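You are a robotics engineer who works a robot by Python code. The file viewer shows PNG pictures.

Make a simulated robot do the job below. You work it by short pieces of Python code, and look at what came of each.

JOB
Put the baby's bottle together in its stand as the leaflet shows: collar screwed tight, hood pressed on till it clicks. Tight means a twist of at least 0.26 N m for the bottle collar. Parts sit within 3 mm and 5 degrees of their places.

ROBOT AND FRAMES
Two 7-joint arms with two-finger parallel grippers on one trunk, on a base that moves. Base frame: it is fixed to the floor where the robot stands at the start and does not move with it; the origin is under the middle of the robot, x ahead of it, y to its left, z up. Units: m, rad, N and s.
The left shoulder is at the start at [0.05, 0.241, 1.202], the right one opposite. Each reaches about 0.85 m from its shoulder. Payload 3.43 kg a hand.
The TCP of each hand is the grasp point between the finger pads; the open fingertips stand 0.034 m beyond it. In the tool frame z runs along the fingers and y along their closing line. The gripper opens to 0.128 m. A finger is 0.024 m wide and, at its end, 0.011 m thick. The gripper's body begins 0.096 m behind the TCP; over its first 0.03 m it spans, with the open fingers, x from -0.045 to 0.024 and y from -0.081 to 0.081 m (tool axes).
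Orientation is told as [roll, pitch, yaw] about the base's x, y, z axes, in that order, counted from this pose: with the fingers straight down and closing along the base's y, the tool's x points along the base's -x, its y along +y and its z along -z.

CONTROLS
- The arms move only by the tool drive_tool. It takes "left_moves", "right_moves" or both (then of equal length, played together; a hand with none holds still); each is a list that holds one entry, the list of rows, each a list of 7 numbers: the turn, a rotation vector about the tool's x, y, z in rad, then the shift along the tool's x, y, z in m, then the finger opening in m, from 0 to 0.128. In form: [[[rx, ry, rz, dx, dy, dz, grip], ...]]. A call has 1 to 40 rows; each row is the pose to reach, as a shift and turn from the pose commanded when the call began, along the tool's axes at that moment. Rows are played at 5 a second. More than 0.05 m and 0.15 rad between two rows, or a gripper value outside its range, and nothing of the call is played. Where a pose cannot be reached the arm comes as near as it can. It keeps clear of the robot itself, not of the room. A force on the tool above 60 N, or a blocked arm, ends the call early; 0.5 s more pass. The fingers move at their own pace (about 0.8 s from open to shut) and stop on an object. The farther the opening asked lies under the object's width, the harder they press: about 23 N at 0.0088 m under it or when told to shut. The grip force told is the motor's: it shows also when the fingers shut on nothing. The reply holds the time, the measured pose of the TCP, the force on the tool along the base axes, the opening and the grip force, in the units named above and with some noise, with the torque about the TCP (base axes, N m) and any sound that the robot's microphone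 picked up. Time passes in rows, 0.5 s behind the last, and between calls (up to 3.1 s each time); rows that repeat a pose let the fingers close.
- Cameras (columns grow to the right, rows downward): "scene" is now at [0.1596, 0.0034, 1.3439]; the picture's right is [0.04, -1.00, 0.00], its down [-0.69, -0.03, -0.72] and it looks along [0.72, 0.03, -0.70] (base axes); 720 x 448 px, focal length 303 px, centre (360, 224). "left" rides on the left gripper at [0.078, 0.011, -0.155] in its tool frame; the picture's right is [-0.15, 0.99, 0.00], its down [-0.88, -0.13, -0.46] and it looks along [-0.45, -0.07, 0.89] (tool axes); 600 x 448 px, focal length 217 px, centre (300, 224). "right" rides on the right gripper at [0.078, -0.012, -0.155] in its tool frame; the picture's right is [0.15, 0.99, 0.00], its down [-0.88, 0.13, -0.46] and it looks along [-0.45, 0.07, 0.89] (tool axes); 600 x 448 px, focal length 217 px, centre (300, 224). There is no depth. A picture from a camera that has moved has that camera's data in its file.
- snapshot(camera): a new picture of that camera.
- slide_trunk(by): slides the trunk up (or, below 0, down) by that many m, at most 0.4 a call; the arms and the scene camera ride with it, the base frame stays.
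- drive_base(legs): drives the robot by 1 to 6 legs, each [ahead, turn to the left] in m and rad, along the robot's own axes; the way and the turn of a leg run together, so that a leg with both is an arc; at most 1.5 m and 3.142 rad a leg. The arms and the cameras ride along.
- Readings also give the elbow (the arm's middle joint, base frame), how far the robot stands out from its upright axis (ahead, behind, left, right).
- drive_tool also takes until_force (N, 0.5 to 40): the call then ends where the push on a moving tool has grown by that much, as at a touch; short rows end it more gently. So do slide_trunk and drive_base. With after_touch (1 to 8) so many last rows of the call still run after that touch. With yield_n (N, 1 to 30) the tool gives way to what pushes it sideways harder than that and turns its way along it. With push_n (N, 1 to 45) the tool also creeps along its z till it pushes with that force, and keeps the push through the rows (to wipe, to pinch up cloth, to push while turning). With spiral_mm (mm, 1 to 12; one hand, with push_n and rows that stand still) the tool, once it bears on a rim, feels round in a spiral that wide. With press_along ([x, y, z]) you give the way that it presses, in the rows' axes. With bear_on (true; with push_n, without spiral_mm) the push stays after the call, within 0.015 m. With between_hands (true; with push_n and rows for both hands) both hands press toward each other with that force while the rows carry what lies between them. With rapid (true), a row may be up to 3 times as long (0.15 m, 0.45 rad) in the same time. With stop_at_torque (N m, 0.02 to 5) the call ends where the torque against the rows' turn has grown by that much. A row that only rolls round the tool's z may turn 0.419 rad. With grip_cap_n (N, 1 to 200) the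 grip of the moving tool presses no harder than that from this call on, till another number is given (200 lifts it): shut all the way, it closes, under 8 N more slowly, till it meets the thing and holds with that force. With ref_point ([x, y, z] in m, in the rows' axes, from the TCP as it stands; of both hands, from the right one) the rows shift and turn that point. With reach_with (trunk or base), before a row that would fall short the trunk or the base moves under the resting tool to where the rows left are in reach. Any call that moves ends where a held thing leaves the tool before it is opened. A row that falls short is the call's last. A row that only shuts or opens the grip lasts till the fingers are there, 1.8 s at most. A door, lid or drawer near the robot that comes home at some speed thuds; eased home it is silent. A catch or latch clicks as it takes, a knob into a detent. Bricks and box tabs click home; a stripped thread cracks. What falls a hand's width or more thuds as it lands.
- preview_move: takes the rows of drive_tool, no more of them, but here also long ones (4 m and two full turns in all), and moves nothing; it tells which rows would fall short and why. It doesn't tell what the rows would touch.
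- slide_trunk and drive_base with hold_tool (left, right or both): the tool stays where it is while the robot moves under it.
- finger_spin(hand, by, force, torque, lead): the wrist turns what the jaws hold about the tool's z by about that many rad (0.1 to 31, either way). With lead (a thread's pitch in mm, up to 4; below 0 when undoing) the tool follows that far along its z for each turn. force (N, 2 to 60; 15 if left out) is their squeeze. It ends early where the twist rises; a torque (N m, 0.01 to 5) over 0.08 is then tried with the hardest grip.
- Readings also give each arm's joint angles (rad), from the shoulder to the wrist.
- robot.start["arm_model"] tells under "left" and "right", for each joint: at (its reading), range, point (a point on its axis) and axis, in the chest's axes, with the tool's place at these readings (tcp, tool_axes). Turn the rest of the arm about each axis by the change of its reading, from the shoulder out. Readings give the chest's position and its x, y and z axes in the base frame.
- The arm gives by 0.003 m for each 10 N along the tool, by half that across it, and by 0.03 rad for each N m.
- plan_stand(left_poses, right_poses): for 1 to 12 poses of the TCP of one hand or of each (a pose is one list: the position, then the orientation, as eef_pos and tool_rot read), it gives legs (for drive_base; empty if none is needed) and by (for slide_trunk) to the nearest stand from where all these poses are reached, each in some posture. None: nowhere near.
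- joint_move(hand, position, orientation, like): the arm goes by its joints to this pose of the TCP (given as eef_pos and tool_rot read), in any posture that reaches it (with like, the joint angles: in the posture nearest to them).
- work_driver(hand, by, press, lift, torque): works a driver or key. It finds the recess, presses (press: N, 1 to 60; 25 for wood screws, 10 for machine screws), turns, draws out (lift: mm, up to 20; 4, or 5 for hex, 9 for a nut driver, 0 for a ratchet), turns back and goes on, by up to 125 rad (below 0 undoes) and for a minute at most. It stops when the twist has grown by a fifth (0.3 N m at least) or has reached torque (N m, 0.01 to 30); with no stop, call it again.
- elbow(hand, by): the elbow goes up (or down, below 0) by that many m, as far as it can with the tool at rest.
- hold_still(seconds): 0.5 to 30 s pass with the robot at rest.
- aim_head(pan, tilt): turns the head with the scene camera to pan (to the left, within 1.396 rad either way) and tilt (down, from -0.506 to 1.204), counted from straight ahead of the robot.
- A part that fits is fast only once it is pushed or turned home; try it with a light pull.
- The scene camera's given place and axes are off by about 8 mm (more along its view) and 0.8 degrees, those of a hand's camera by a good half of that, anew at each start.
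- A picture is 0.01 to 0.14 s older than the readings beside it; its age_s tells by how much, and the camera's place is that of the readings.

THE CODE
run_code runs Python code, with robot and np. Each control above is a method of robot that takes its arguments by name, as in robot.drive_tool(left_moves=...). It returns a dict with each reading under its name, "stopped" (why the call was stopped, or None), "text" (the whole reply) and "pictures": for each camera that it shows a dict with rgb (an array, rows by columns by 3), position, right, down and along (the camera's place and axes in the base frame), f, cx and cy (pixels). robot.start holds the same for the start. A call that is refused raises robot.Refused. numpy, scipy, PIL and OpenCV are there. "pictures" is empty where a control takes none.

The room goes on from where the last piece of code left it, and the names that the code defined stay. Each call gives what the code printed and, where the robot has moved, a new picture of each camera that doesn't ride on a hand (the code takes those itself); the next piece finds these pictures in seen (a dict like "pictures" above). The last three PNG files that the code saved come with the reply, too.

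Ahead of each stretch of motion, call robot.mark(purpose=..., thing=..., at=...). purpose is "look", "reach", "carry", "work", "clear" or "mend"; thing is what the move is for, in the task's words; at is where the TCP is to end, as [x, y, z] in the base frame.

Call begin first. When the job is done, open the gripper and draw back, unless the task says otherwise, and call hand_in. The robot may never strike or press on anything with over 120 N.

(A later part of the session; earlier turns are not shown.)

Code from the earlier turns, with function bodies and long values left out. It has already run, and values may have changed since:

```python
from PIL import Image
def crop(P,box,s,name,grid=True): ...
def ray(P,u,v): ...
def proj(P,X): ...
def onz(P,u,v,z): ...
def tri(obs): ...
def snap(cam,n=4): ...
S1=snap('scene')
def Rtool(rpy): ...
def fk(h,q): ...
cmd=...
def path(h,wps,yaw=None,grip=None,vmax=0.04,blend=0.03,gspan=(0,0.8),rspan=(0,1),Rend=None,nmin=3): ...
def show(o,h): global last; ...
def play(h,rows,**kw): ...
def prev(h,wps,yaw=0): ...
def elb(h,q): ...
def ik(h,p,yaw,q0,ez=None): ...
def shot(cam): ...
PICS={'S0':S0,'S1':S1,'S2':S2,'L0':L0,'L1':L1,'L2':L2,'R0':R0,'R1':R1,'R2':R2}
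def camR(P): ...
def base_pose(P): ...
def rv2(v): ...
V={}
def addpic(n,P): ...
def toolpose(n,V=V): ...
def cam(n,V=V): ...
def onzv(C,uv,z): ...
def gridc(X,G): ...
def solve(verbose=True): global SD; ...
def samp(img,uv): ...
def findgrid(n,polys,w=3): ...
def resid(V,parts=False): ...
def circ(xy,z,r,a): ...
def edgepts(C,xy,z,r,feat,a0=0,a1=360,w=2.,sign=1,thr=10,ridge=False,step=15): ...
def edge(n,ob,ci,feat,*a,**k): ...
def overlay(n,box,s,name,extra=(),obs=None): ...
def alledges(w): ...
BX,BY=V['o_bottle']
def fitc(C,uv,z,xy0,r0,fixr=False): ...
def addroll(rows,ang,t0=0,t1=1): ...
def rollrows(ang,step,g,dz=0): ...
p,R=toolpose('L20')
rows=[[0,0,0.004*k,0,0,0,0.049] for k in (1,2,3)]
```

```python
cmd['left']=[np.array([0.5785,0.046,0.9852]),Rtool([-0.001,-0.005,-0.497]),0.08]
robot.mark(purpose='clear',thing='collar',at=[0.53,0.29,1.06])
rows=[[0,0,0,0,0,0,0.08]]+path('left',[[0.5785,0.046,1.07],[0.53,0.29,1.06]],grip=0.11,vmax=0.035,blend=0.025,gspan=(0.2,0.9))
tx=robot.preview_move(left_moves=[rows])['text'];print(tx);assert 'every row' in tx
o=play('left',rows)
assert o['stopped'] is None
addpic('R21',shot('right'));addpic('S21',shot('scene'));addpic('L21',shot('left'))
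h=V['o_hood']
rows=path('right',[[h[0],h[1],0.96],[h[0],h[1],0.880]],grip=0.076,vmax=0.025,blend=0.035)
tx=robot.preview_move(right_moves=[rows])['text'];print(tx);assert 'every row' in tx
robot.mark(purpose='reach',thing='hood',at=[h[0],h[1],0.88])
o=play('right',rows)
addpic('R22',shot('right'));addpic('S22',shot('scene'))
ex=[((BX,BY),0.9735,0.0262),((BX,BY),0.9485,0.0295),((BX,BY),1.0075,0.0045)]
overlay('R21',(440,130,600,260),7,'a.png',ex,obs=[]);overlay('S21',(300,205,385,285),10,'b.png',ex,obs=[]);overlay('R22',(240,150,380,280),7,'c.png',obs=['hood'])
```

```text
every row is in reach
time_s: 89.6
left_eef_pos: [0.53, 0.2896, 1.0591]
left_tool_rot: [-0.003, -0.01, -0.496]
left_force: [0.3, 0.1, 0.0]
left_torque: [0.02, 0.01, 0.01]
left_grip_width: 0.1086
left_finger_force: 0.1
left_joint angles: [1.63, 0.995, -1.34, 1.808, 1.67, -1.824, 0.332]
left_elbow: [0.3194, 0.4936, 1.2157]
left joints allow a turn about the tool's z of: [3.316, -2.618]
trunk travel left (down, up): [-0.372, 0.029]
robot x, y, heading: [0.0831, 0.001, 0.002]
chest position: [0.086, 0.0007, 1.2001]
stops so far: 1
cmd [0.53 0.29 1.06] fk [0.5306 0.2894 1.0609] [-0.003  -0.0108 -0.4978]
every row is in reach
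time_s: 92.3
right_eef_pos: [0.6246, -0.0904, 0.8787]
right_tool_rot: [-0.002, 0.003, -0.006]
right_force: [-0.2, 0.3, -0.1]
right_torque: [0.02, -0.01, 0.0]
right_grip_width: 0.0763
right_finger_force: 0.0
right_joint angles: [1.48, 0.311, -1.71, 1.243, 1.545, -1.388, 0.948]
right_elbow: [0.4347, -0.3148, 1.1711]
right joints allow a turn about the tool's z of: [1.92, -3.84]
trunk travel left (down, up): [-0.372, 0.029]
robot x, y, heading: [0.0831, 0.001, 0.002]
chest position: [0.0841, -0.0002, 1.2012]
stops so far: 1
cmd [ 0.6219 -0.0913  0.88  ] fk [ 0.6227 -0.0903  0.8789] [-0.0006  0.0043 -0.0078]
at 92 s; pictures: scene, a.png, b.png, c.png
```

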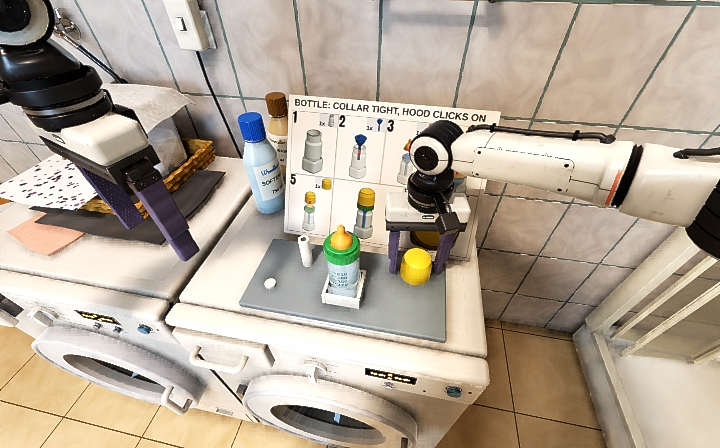

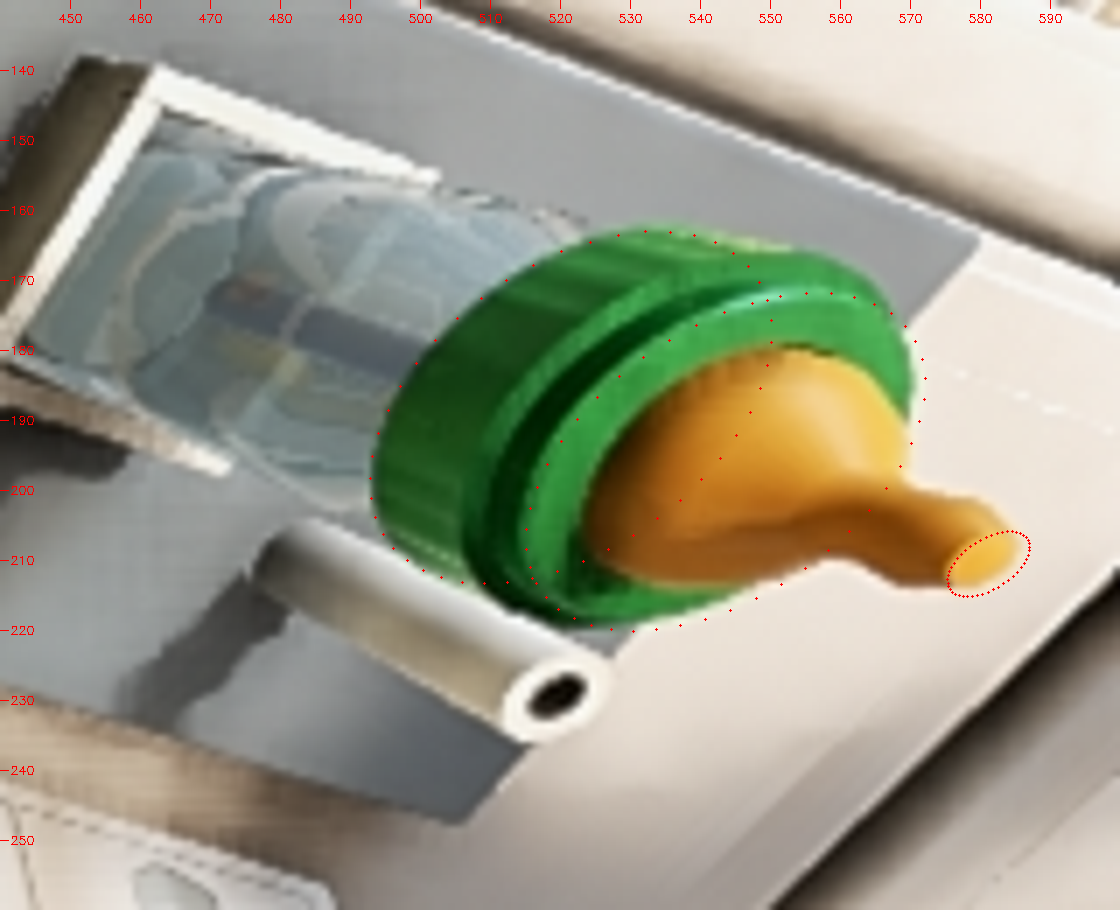

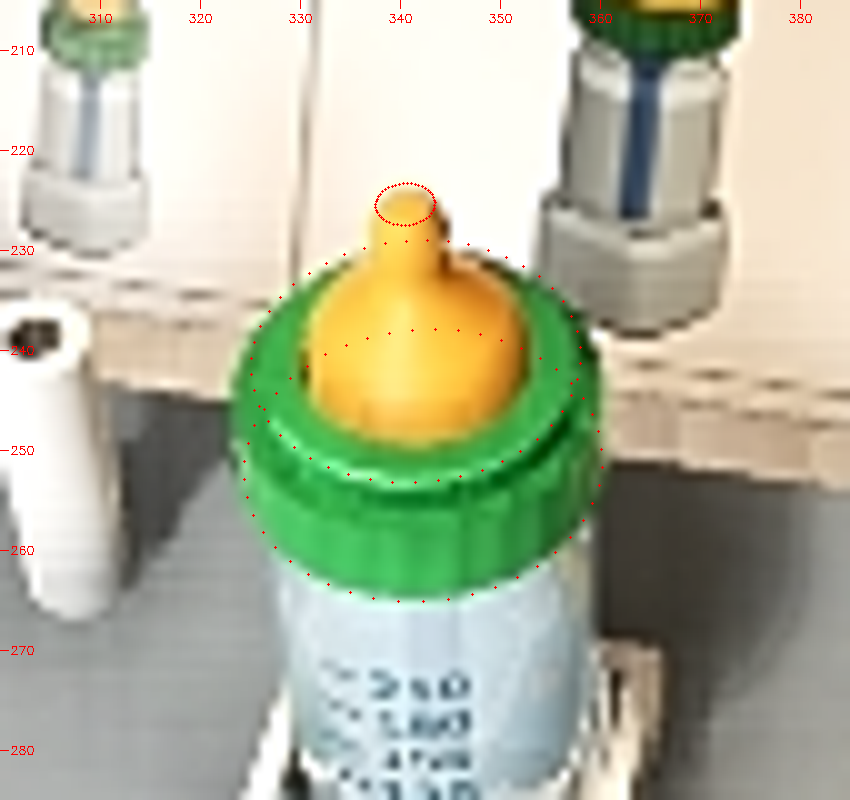

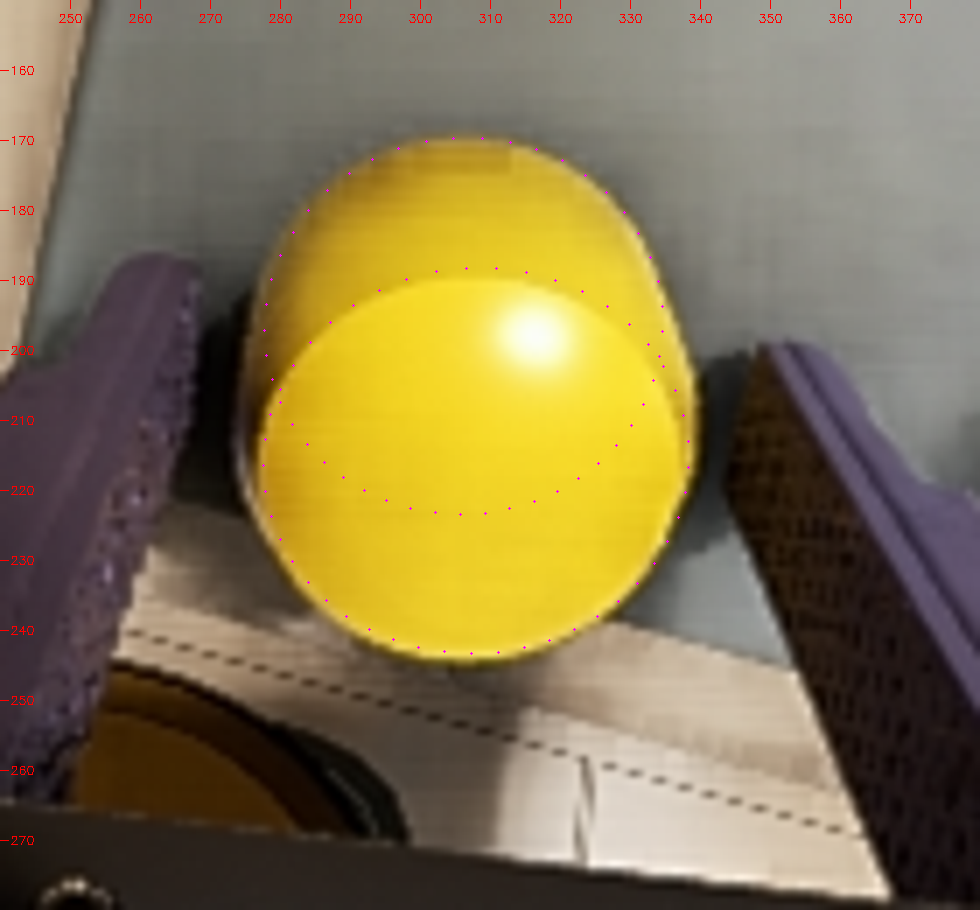

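```python
d=cmd['right'][1].T@np.array([-0.001,-0.0012,0])
o=play('right',[[0,0,0,*map(float,d),0.066],[0,0,0,*map(float,d),0.047]])
addpic('R23',shot('right'))
def hoodoff(n,dz):
    C=cam(n);p,R=toolpose(n);q=p+R@[0,0,dz]
    e=edgepts(C,q[:2],q[2],0.029,'yel',120,260,step=5,w=2.5);f=fitc(C,e,q[2],q[:2],0.029,True);f2=fitc(C,e,q[2],q[:2],0.029)
    q2=p+R@[0,0,dz-0.0485];e=edgepts(C,q2[:2],q2[2],0.025,'yel',-40,60,step=5,w=2.5);e=np.vstack([e,edgepts(C,q2[:2],q2[2],0.025,'G',130,260,step=5,w=2.5,thr=4)]);g=fitc(C,e,q2[2],q2[:2],0.025)
    print('bot',f.round(4),f2.round(4),'off',(R.T@(np.r_[f[:2],q[2]]-p)).round(4),'top',g.round(4),(R.T@(np.r_[g[:2],q2[2]]-p)).round(4),'tcp',p.round(4))
    return f,q[2]
p,R=toolpose('R23');HDZ=p[2]-0.8337;print(HDZ);hoodoff('R23',HDZ)
overlay('R23',(240,150,380,280),7,'c.png',obs=['hood'])
```

```text
time_s: 93.2
right_eef_pos: [0.6227, -0.0917, 0.8788]
right_tool_rot: [-0.002, 0.003, -0.006]
right_force: [0.3, 0.0, -0.5]
right_torque: [0.0, -0.02, 0.01]
right_grip_width: 0.0566
right_finger_force: 21.7
right_joint angles: [1.478, 0.318, -1.71, 1.251, 1.543, -1.388, 0.949]
right_elbow: [0.4368, -0.3167, 1.1706]
right joints allow a turn about the tool's z of: [1.92, -3.84]
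trunk travel left (down, up): [-0.372, 0.029]
robot x, y, heading: [0.0831, 0.001, 0.002]
chest position: [0.0841, -0.0003, 1.2012]
stops so far: 1
cmd [ 0.6209 -0.0925  0.88  ] fk [ 0.6214 -0.0924  0.8779] [-0.0014  0.0057 -0.0076]
0.04529840831255261
bot [ 0.6221 -0.0915  0.029 ] [ 0.6229 -0.0914  0.0297] off [0.0008 0.0002 0.0453] top [ 0.6223 -0.0919  0.0249] [ 0.0007 -0.0002 -0.0032] tcp [ 0.623  -0.0917  0.879 ]
at 93 s; pictures: scene, c.png
```

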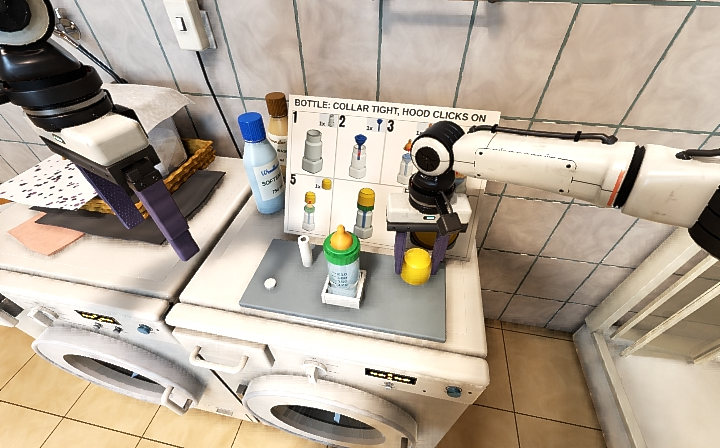

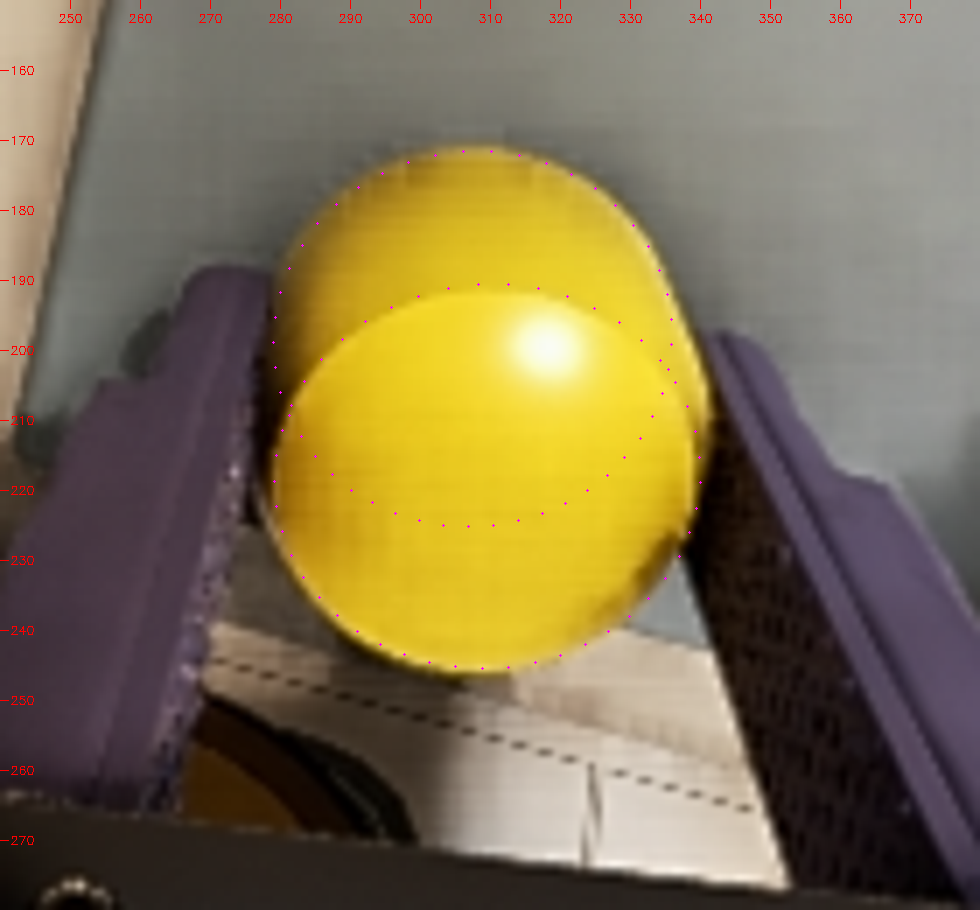

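```python
p=cmd['right'][0]
rows=path('right',[[p[0],p[1],1.078],[BX+0.0003,BY+0.0002,1.078],[BX+0.0003,BY+0.0002,1.036]],vmax=0.028,blend=[0.06,0.025])
tx=robot.preview_move(right_moves=[rows])['text'];print(tx);assert 'every row' in tx
robot.mark(purpose='carry',thing='hood',at=[BX,BY,1.018])
o=play('right',rows)
addpic('R24',shot('right'));addpic('S24',shot('scene'));addpic('L24',shot('left'))
f,z=hoodoff('R24',HDZ)
C=cam('R24');e=edgepts(C,(BX,BY),0.9483,0.0295,'green',135,245,step=4);print('collar',fitc(C,e,0.9483,(BX,BY),0.0295,True),fitc(C,e,0.9483,(BX,BY),0.0295),len(e))
for n,a0,a1 in (('S24',115,255),('L24',50,180)):
    C=cam(n);e=edgepts(C,(BX,BY),0.9483,0.0295,'green',a0,a1,step=4);e2=edgepts(C,f[:2],z,0.029,'nR',a0+25,a1-25,step=4,sign=-1,w=3)
    if len(e)>3 and len(e2)>3: print(n,'collar',fitc(C,e,0.9483,(BX,BY),0.0295,True),'hood',fitc(C,e2,z,(BX,BY),0.029,True))
ex=[((BX,BY),0.9735,0.0262),((BX,BY),0.9483,0.0295),(f[:2],z,0.029)]
overlay('R24',(260,145,360,255),9,'a.png',ex,obs=[]);overlay('S24',(300,185,385,280),10,'b.png',ex,obs=[]);overlay('L24',(60,150,260,330),5,'c.png',ex,obs=[])
```

```text
every row is in reach
time_s: 97.3
right_eef_pos: [0.579, 0.0484, 1.0355]
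right_tool_rot: [-0.002, 0.003, -0.006]
right_force: [0.2, 1.0, -0.9]
right_torque: [-0.01, 0.02, -0.01]
right_grip_width: 0.0566
right_finger_force: 21.7
right_joint angles: [1.735, -0.005, -1.583, 1.147, 1.728, -1.63, 1.162]
right_elbow: [0.4426, -0.2172, 1.2512]
right joints allow a turn about the tool's z of: [1.92, -4.014]
trunk travel left (down, up): [-0.372, 0.029]
robot x, y, heading: [0.0831, 0.001, 0.002]
chest position: [0.0854, -0.0003, 1.2005]
stops so far: 1
cmd [0.5784 0.0461 1.036 ] fk [0.5781 0.0463 1.0351] [-0.0026  0.0034 -0.0066]
bot [0.5782 0.0477 0.029 ] [0.5791 0.0478 0.0297] off [ 0.0011 -0.0001  0.0453] top [0.5785 0.0478 0.0247] [ 0.001  -0.0001 -0.0032] tcp [0.5795 0.0478 1.0353]
collar [0.57866402 0.04648891 0.0295    ] [0.57763692 0.04633844 0.02858842] 28
S24 collar [0.57877026 0.04598916 0.0295    ] hood [0.57882138 0.04744566 0.029     ]
L24 collar [0.57735209 0.04591391 0.0295    ] hood [0.58394272 0.05738371 0.029     ]
at 97 s; pictures: scene, a.png, b.png, c.png
```

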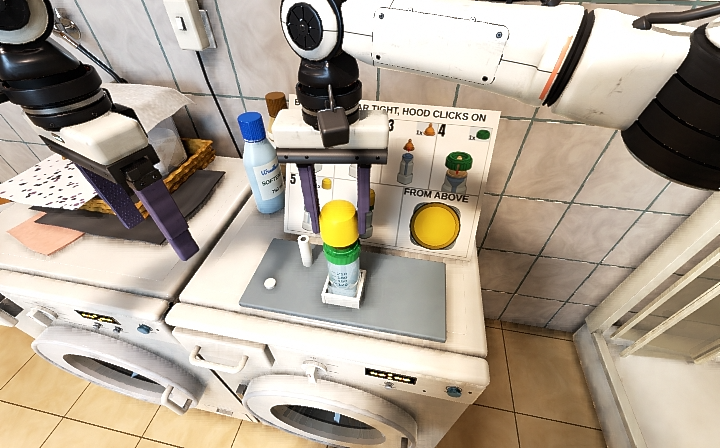

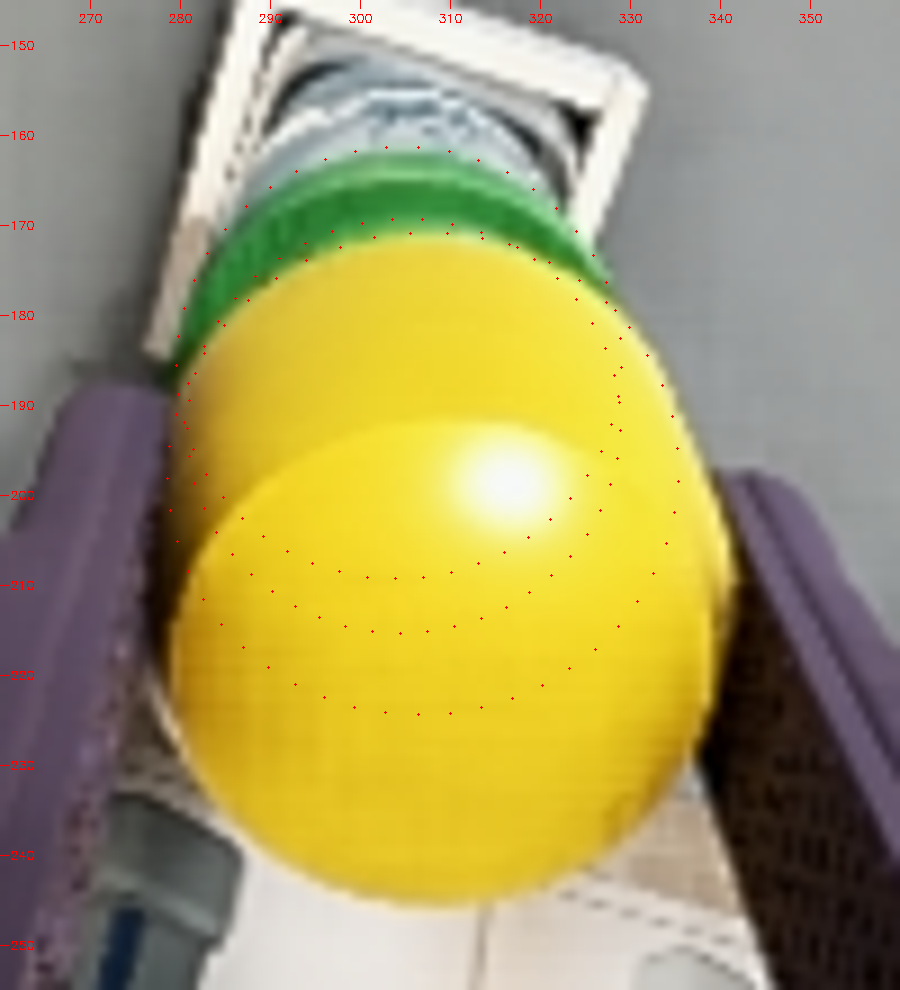

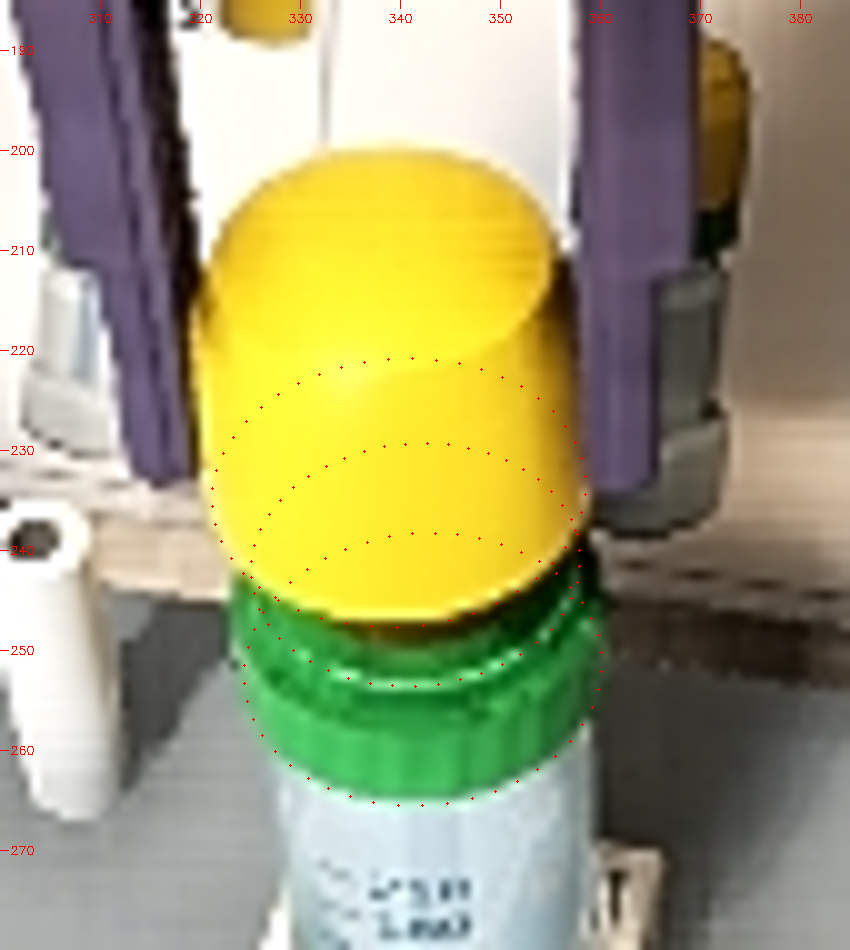

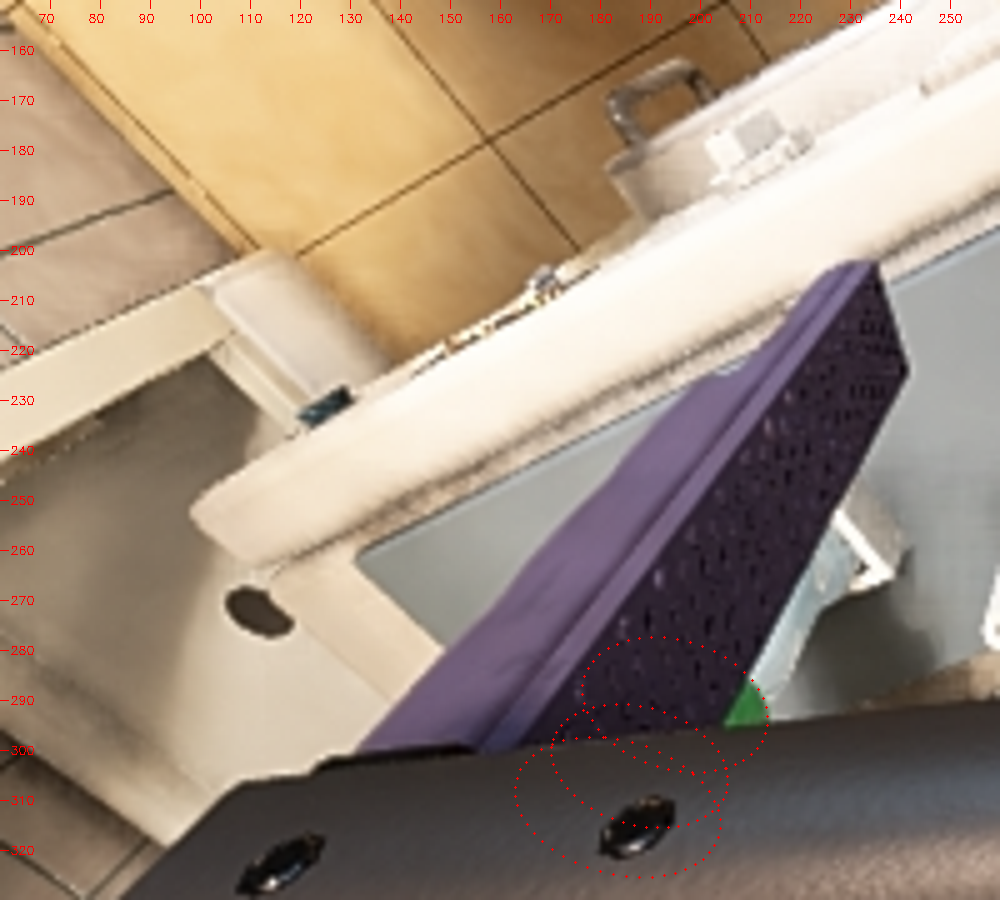

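```python
HX,HY=BX+0.0005,BY-0.0012;Rr=cmd['right'][1].copy()
o=play('right',path('right',[[HX,HY,1.029],[HX,HY,1.008]],vmax=0.004,blend=0.003),until_force=5)
addpic('R25',shot('right'));addpic('S25',shot('scene'))
f,z=hoodoff('R25',HDZ);print('hood bottom z',z)
overlay('R25',(260,145,360,255),9,'a.png',obs=[]);overlay('S25',(300,185,385,280),10,'b.png',obs=[])
```

```text
time_s: 100.2
right_eef_pos: [0.5787, 0.0452, 1.009]
right_tool_rot: [0.0, 0.003, -0.006]
right_force: [0.2, 0.3, 0.4]
right_torque: [0.06, -0.01, 0.01]
right_grip_width: 0.0566
right_finger_force: 21.8
right_joint angles: [1.689, 0.003, -1.6, 1.168, 1.695, -1.593, 1.169]
right_elbow: [0.4422, -0.2202, 1.237]
right joints allow a turn about the tool's z of: [1.745, -4.189]
trunk travel left (down, up): [-0.372, 0.029]
robot x, y, heading: [0.0831, 0.001, 0.002]
chest position: [0.0852, -0.0003, 1.2004]
heard: snap
stops so far: 1
stopped in row 11 (right hand): the force on the tool changed by as much as was asked; the commanded pose now lies on the row's line, as far along as the tool got
cmd [0.5787 0.0452 1.009 ] fk [0.5778 0.046  1.0092] [-0.0006  0.0048 -0.0045]
bot [0.5779 0.0466 0.029 ] [0.5784 0.0466 0.0293] off [0.0011 0.0001 0.0453] top [0.5783 0.0464 0.0248] [ 0.0009 -0.0001 -0.0032] tcp [0.5792 0.0465 1.0099]
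hood bottom z 0.9646153651243584
at 100 s; pictures: scene, a.png, b.png
```

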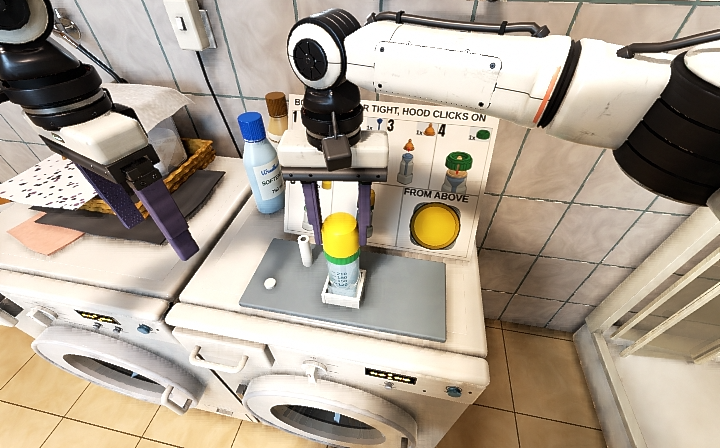

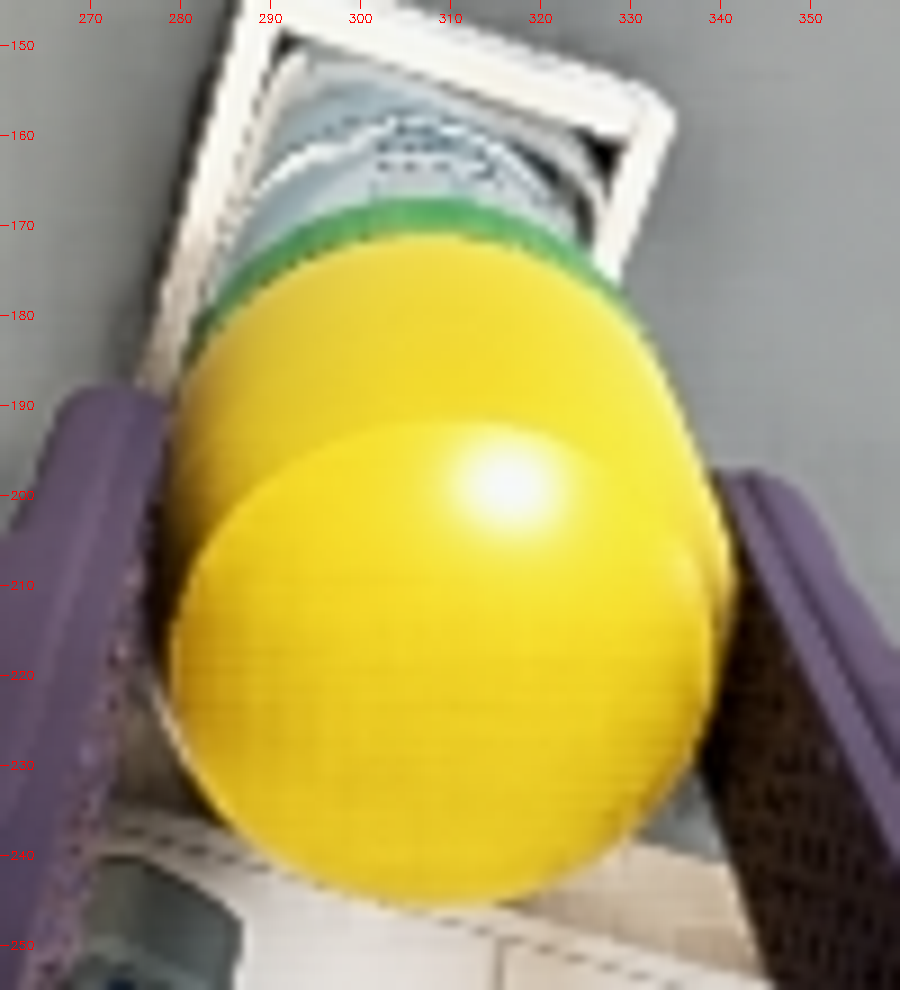

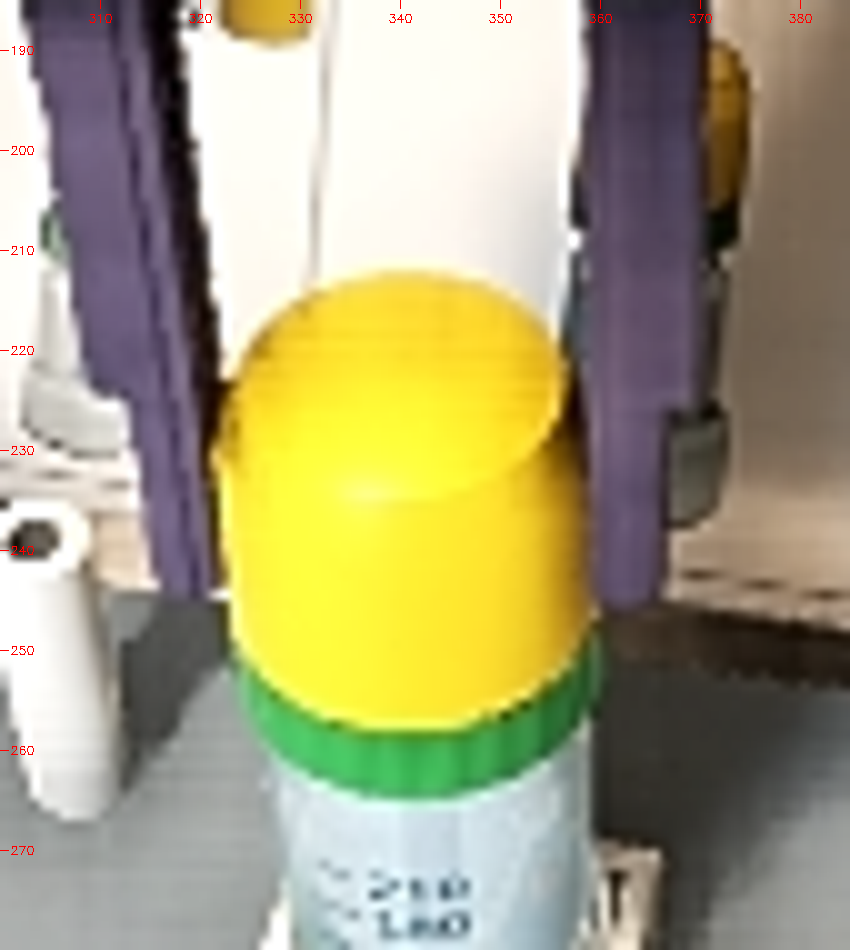

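```python
cmd['right']=[np.array([HX,HY,1.0098]),Rr,0.047]
robot.mark(purpose='work',thing='hood',at=[HX,HY,1.0095])
o=play('right',[[0,0,0,0,0,d,0.047] for d in (0.0015,0.003,0.004)])
addpic('R26',shot('right'));addpic('S26',shot('scene'))
hoodoff('R26',HDZ)
```

```text
time_s: 100.9
right_eef_pos: [0.579, 0.045, 1.0089]
right_tool_rot: [0.0, 0.005, -0.004]
right_force: [-2.3, -0.6, 7.8]
right_torque: [0.03, 0.08, 0.02]
right_grip_width: 0.0566
right_finger_force: 21.4
right_joint angles: [1.688, 0.002, -1.599, 1.161, 1.695, -1.593, 1.164]
right_elbow: [0.4424, -0.2208, 1.2381]
right joints allow a turn about the tool's z of: [1.745, -4.189]
trunk travel left (down, up): [-0.372, 0.029]
robot x, y, heading: [0.0831, 0.001, 0.002]
chest position: [0.0849, 0.0006, 1.2014]
stops so far: 1
cmd [0.5786 0.0447 1.0058] fk [0.5792 0.0459 1.0093] [ 0.0011  0.0056 -0.0053]
bot [0.5786 0.0457 0.029 ] [0.579  0.0457 0.0294] off [0.0012 0.0001 0.0453] top [0.579  0.0454 0.0248] [ 0.0009 -0.0001 -0.0032] tcp [0.5799 0.0455 1.0098]
at 101 s; pictures: scene
```

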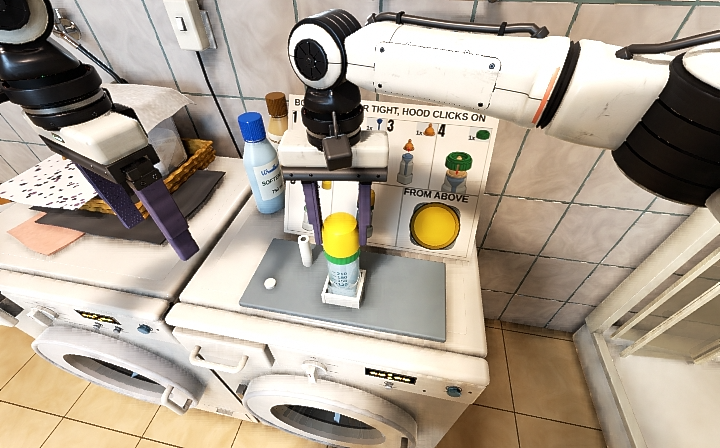

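```python
o=play('right',[[0,0,0,0,0,d,0.047] for d in (-0.003,-0.0055,-0.007)])
addpic('R27',shot('right'));addpic('S27',shot('scene'))
hoodoff('R27',HDZ)
for n in ('S25','S26','S27'):
    I=PICS[n]['rgb'].astype(float);col=I[205:320,339:344].mean(1)
    def cr(sig,a,b):
        d=np.abs(np.diff(sig))[a-205:b-205];j=d.argmax();w=d[max(j-1,0):j+2];return round(a+1+(np.arange(max(j-1,0),j+2)[:len(w)]*w).sum()/w.sum(),2)
    print(n,'hood top',cr(col[:,2],207,218),'hood bottom',cr(col[:,0],252,261),'collar bottom',cr(col[:,2],261,270),'stand foot',cr(col[:,0],303,314))
a=np.hstack([np.array(Image.fromarray(PICS[n]['rgb']).crop((310,200,380,320)).resize((560,960),Image.BICUBIC)) for n in('S26','S27')]);Image.fromarray(a).save('a.png')
```

```text
time_s: 102.0
right_eef_pos: [0.5806, 0.0467, 1.0111]
right_tool_rot: [0.0, 0.005, -0.004]
right_force: [-0.6, 0.4, -1.8]
right_torque: [0.07, 0.07, 0.06]
right_grip_width: 0.0566
right_finger_force: 21.9
right_joint angles: [1.691, 0.002, -1.593, 1.157, 1.696, -1.6, 1.162]
right_elbow: [0.4419, -0.2229, 1.239]
right joints allow a turn about the tool's z of: [1.745, -4.014]
trunk travel left (down, up): [-0.372, 0.029]
robot x, y, heading: [0.0831, 0.001, 0.002]
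chest position: [0.0855, 0.0006, 1.2003]
stops so far: 1
cmd [0.5786 0.0447 1.0128] fk [0.5798 0.0455 1.0125] [ 0.0016  0.0063 -0.0065]
bot [0.5802 0.0465 0.029 ] [0.5808 0.0466 0.0295] off [0.0012 0.     0.0453] top [0.5808 0.0463 0.0247] [ 0.0008 -0.0002 -0.0032] tcp [0.5816 0.0464 1.0117]
S25 hood top 212.2 hood bottom 258.1 collar bottom 264.94 stand foot 306.04
S26 hood top 212.17 hood bottom 258.05 collar bottom 264.86 stand foot 305.99
S27 hood top 210.8 hood bottom 256.47 collar bottom 263.58 stand foot 306.01
at 102 s; pictures: scene, a.png
```

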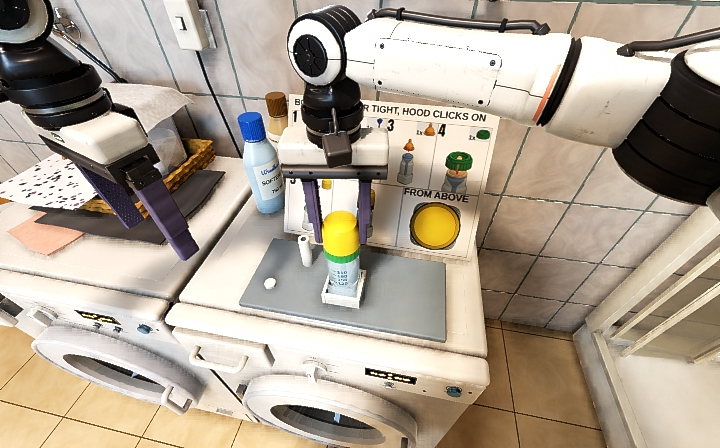

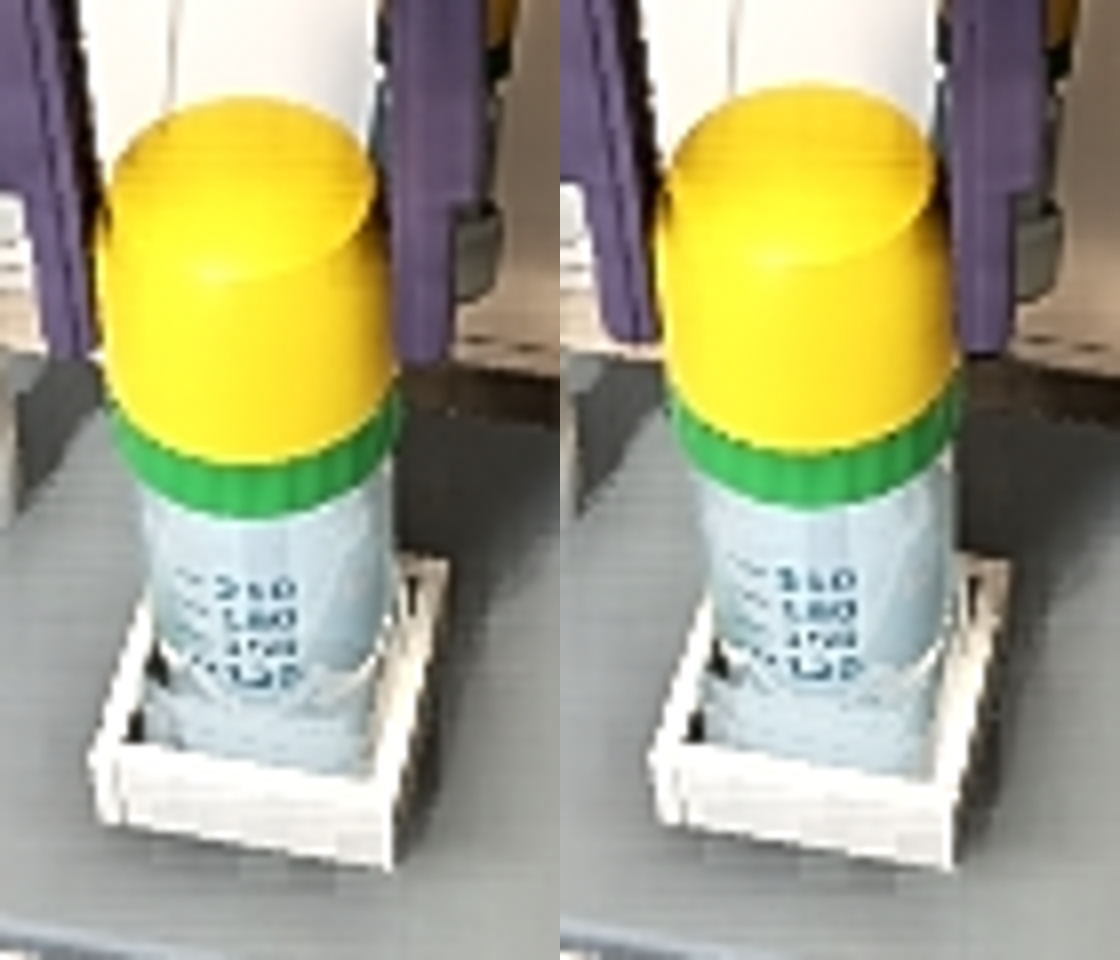

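```python
o=play('right',[[0,0,0,0.0004,0,0.002,0.047],[0,0,0,0.0007,0,0.0038,0.047]])
robot.mark(purpose='clear',thing='hood',at=[0.49,-0.2,1.09])
p=cmd['right'][0];cmd['right'][2]=0.08
rows=[[0,0,0,0,0,0,0.08]]*2+path('right',[[p[0],p[1],1.09],[0.49,-0.2,1.09]],grip=0.11,vmax=0.035,blend=0.025,gspan=(0.2,0.9))
tx=robot.preview_move(right_moves=[rows])['text'];print(tx);assert 'every row' in tx
o=play('right',rows)
addpic('S28',shot('scene'));addpic('R28',shot('right'))
ex=[((BX,BY),0.9483,0.0295),((BX,BY),0.9643,0.029),((BX,BY),1.0128,0.0248)]
overlay('S28',(250,195,400,320),8,'a.png',ex,obs=[])
Image.fromarray(np.vstack([S1['rgb'],PICS['S28']['rgb']])).save('b.png')
```

```text
time_s: 102.7
right_eef_pos: [0.5793, 0.0464, 1.01]
right_tool_rot: [0.0, 0.003, -0.006]
right_force: [0.8, -0.6, 1.5]
right_torque: [-0.02, -0.02, 0.02]
right_grip_width: 0.0566
right_finger_force: 21.5
right_joint angles: [1.688, 0.003, -1.597, 1.164, 1.691, -1.595, 1.168]
right_elbow: [0.4448, -0.2217, 1.2358]
right joints allow a turn about the tool's z of: [1.745, -4.189]
trunk travel left (down, up): [-0.372, 0.029]
robot x, y, heading: [0.0831, 0.001, 0.002]
chest position: [0.0852, 0.0005, 1.2004]
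stops so far: 1
cmd [0.5779 0.0447 1.009 ] fk [0.5793 0.0455 1.0098] [-0.0005  0.0028 -0.0072]
every row is in reach
time_s: 106.9
right_eef_pos: [0.4903, -0.1977, 1.0891]
right_tool_rot: [0.001, 0.002, -0.003]
right_force: [-1.1, 0.3, 0.7]
right_torque: [0.03, -0.01, 0.01]
right_grip_width: 0.1084
right_finger_force: 0.1
right_joint angles: [1.813, 0.833, -1.452, 1.936, 1.836, -1.785, 1.147]
right_elbow: [0.3514, -0.4559, 1.2562]
right joints allow a turn about the tool's z of: [1.92, -4.189]
trunk travel left (down, up): [-0.372, 0.029]
robot x, y, heading: [0.0831, 0.001, 0.002]
chest position: [0.0854, 0.0005, 1.2007]
stops so far: 1
cmd [ 0.49 -0.2   1.09] fk [ 0.4894 -0.1986  1.0902] [ 0.0023  0.0005 -0.0051]
at 107 s; pictures: scene, a.png, b.png
```

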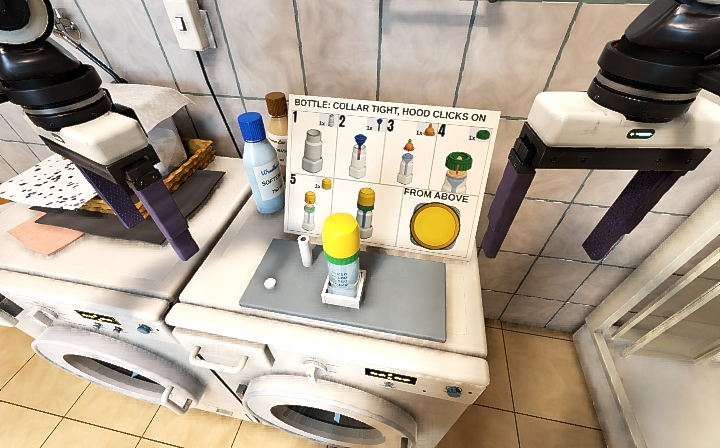

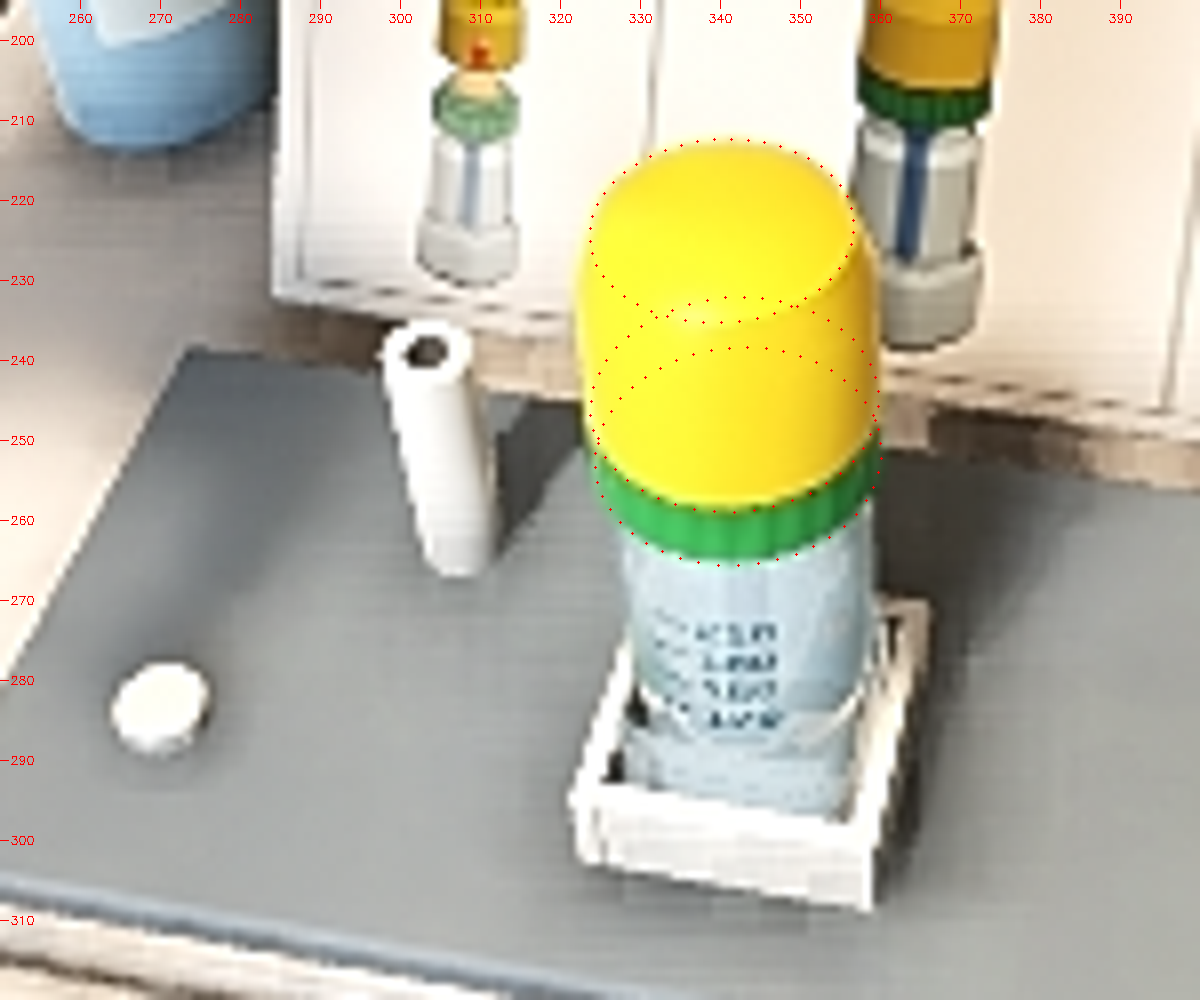

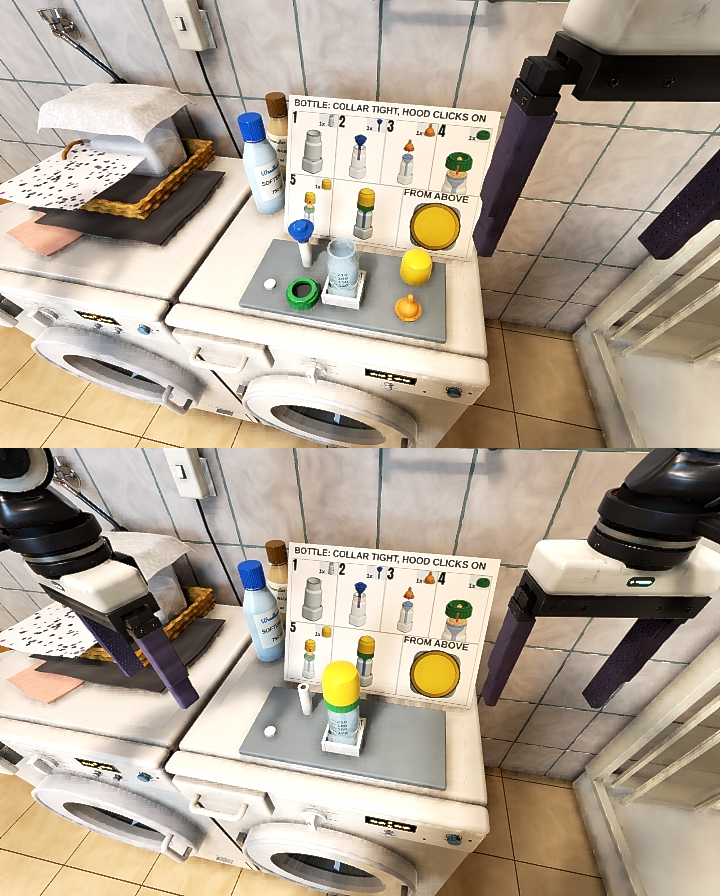

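Request:
hand_in()

```text
Handed in.
```

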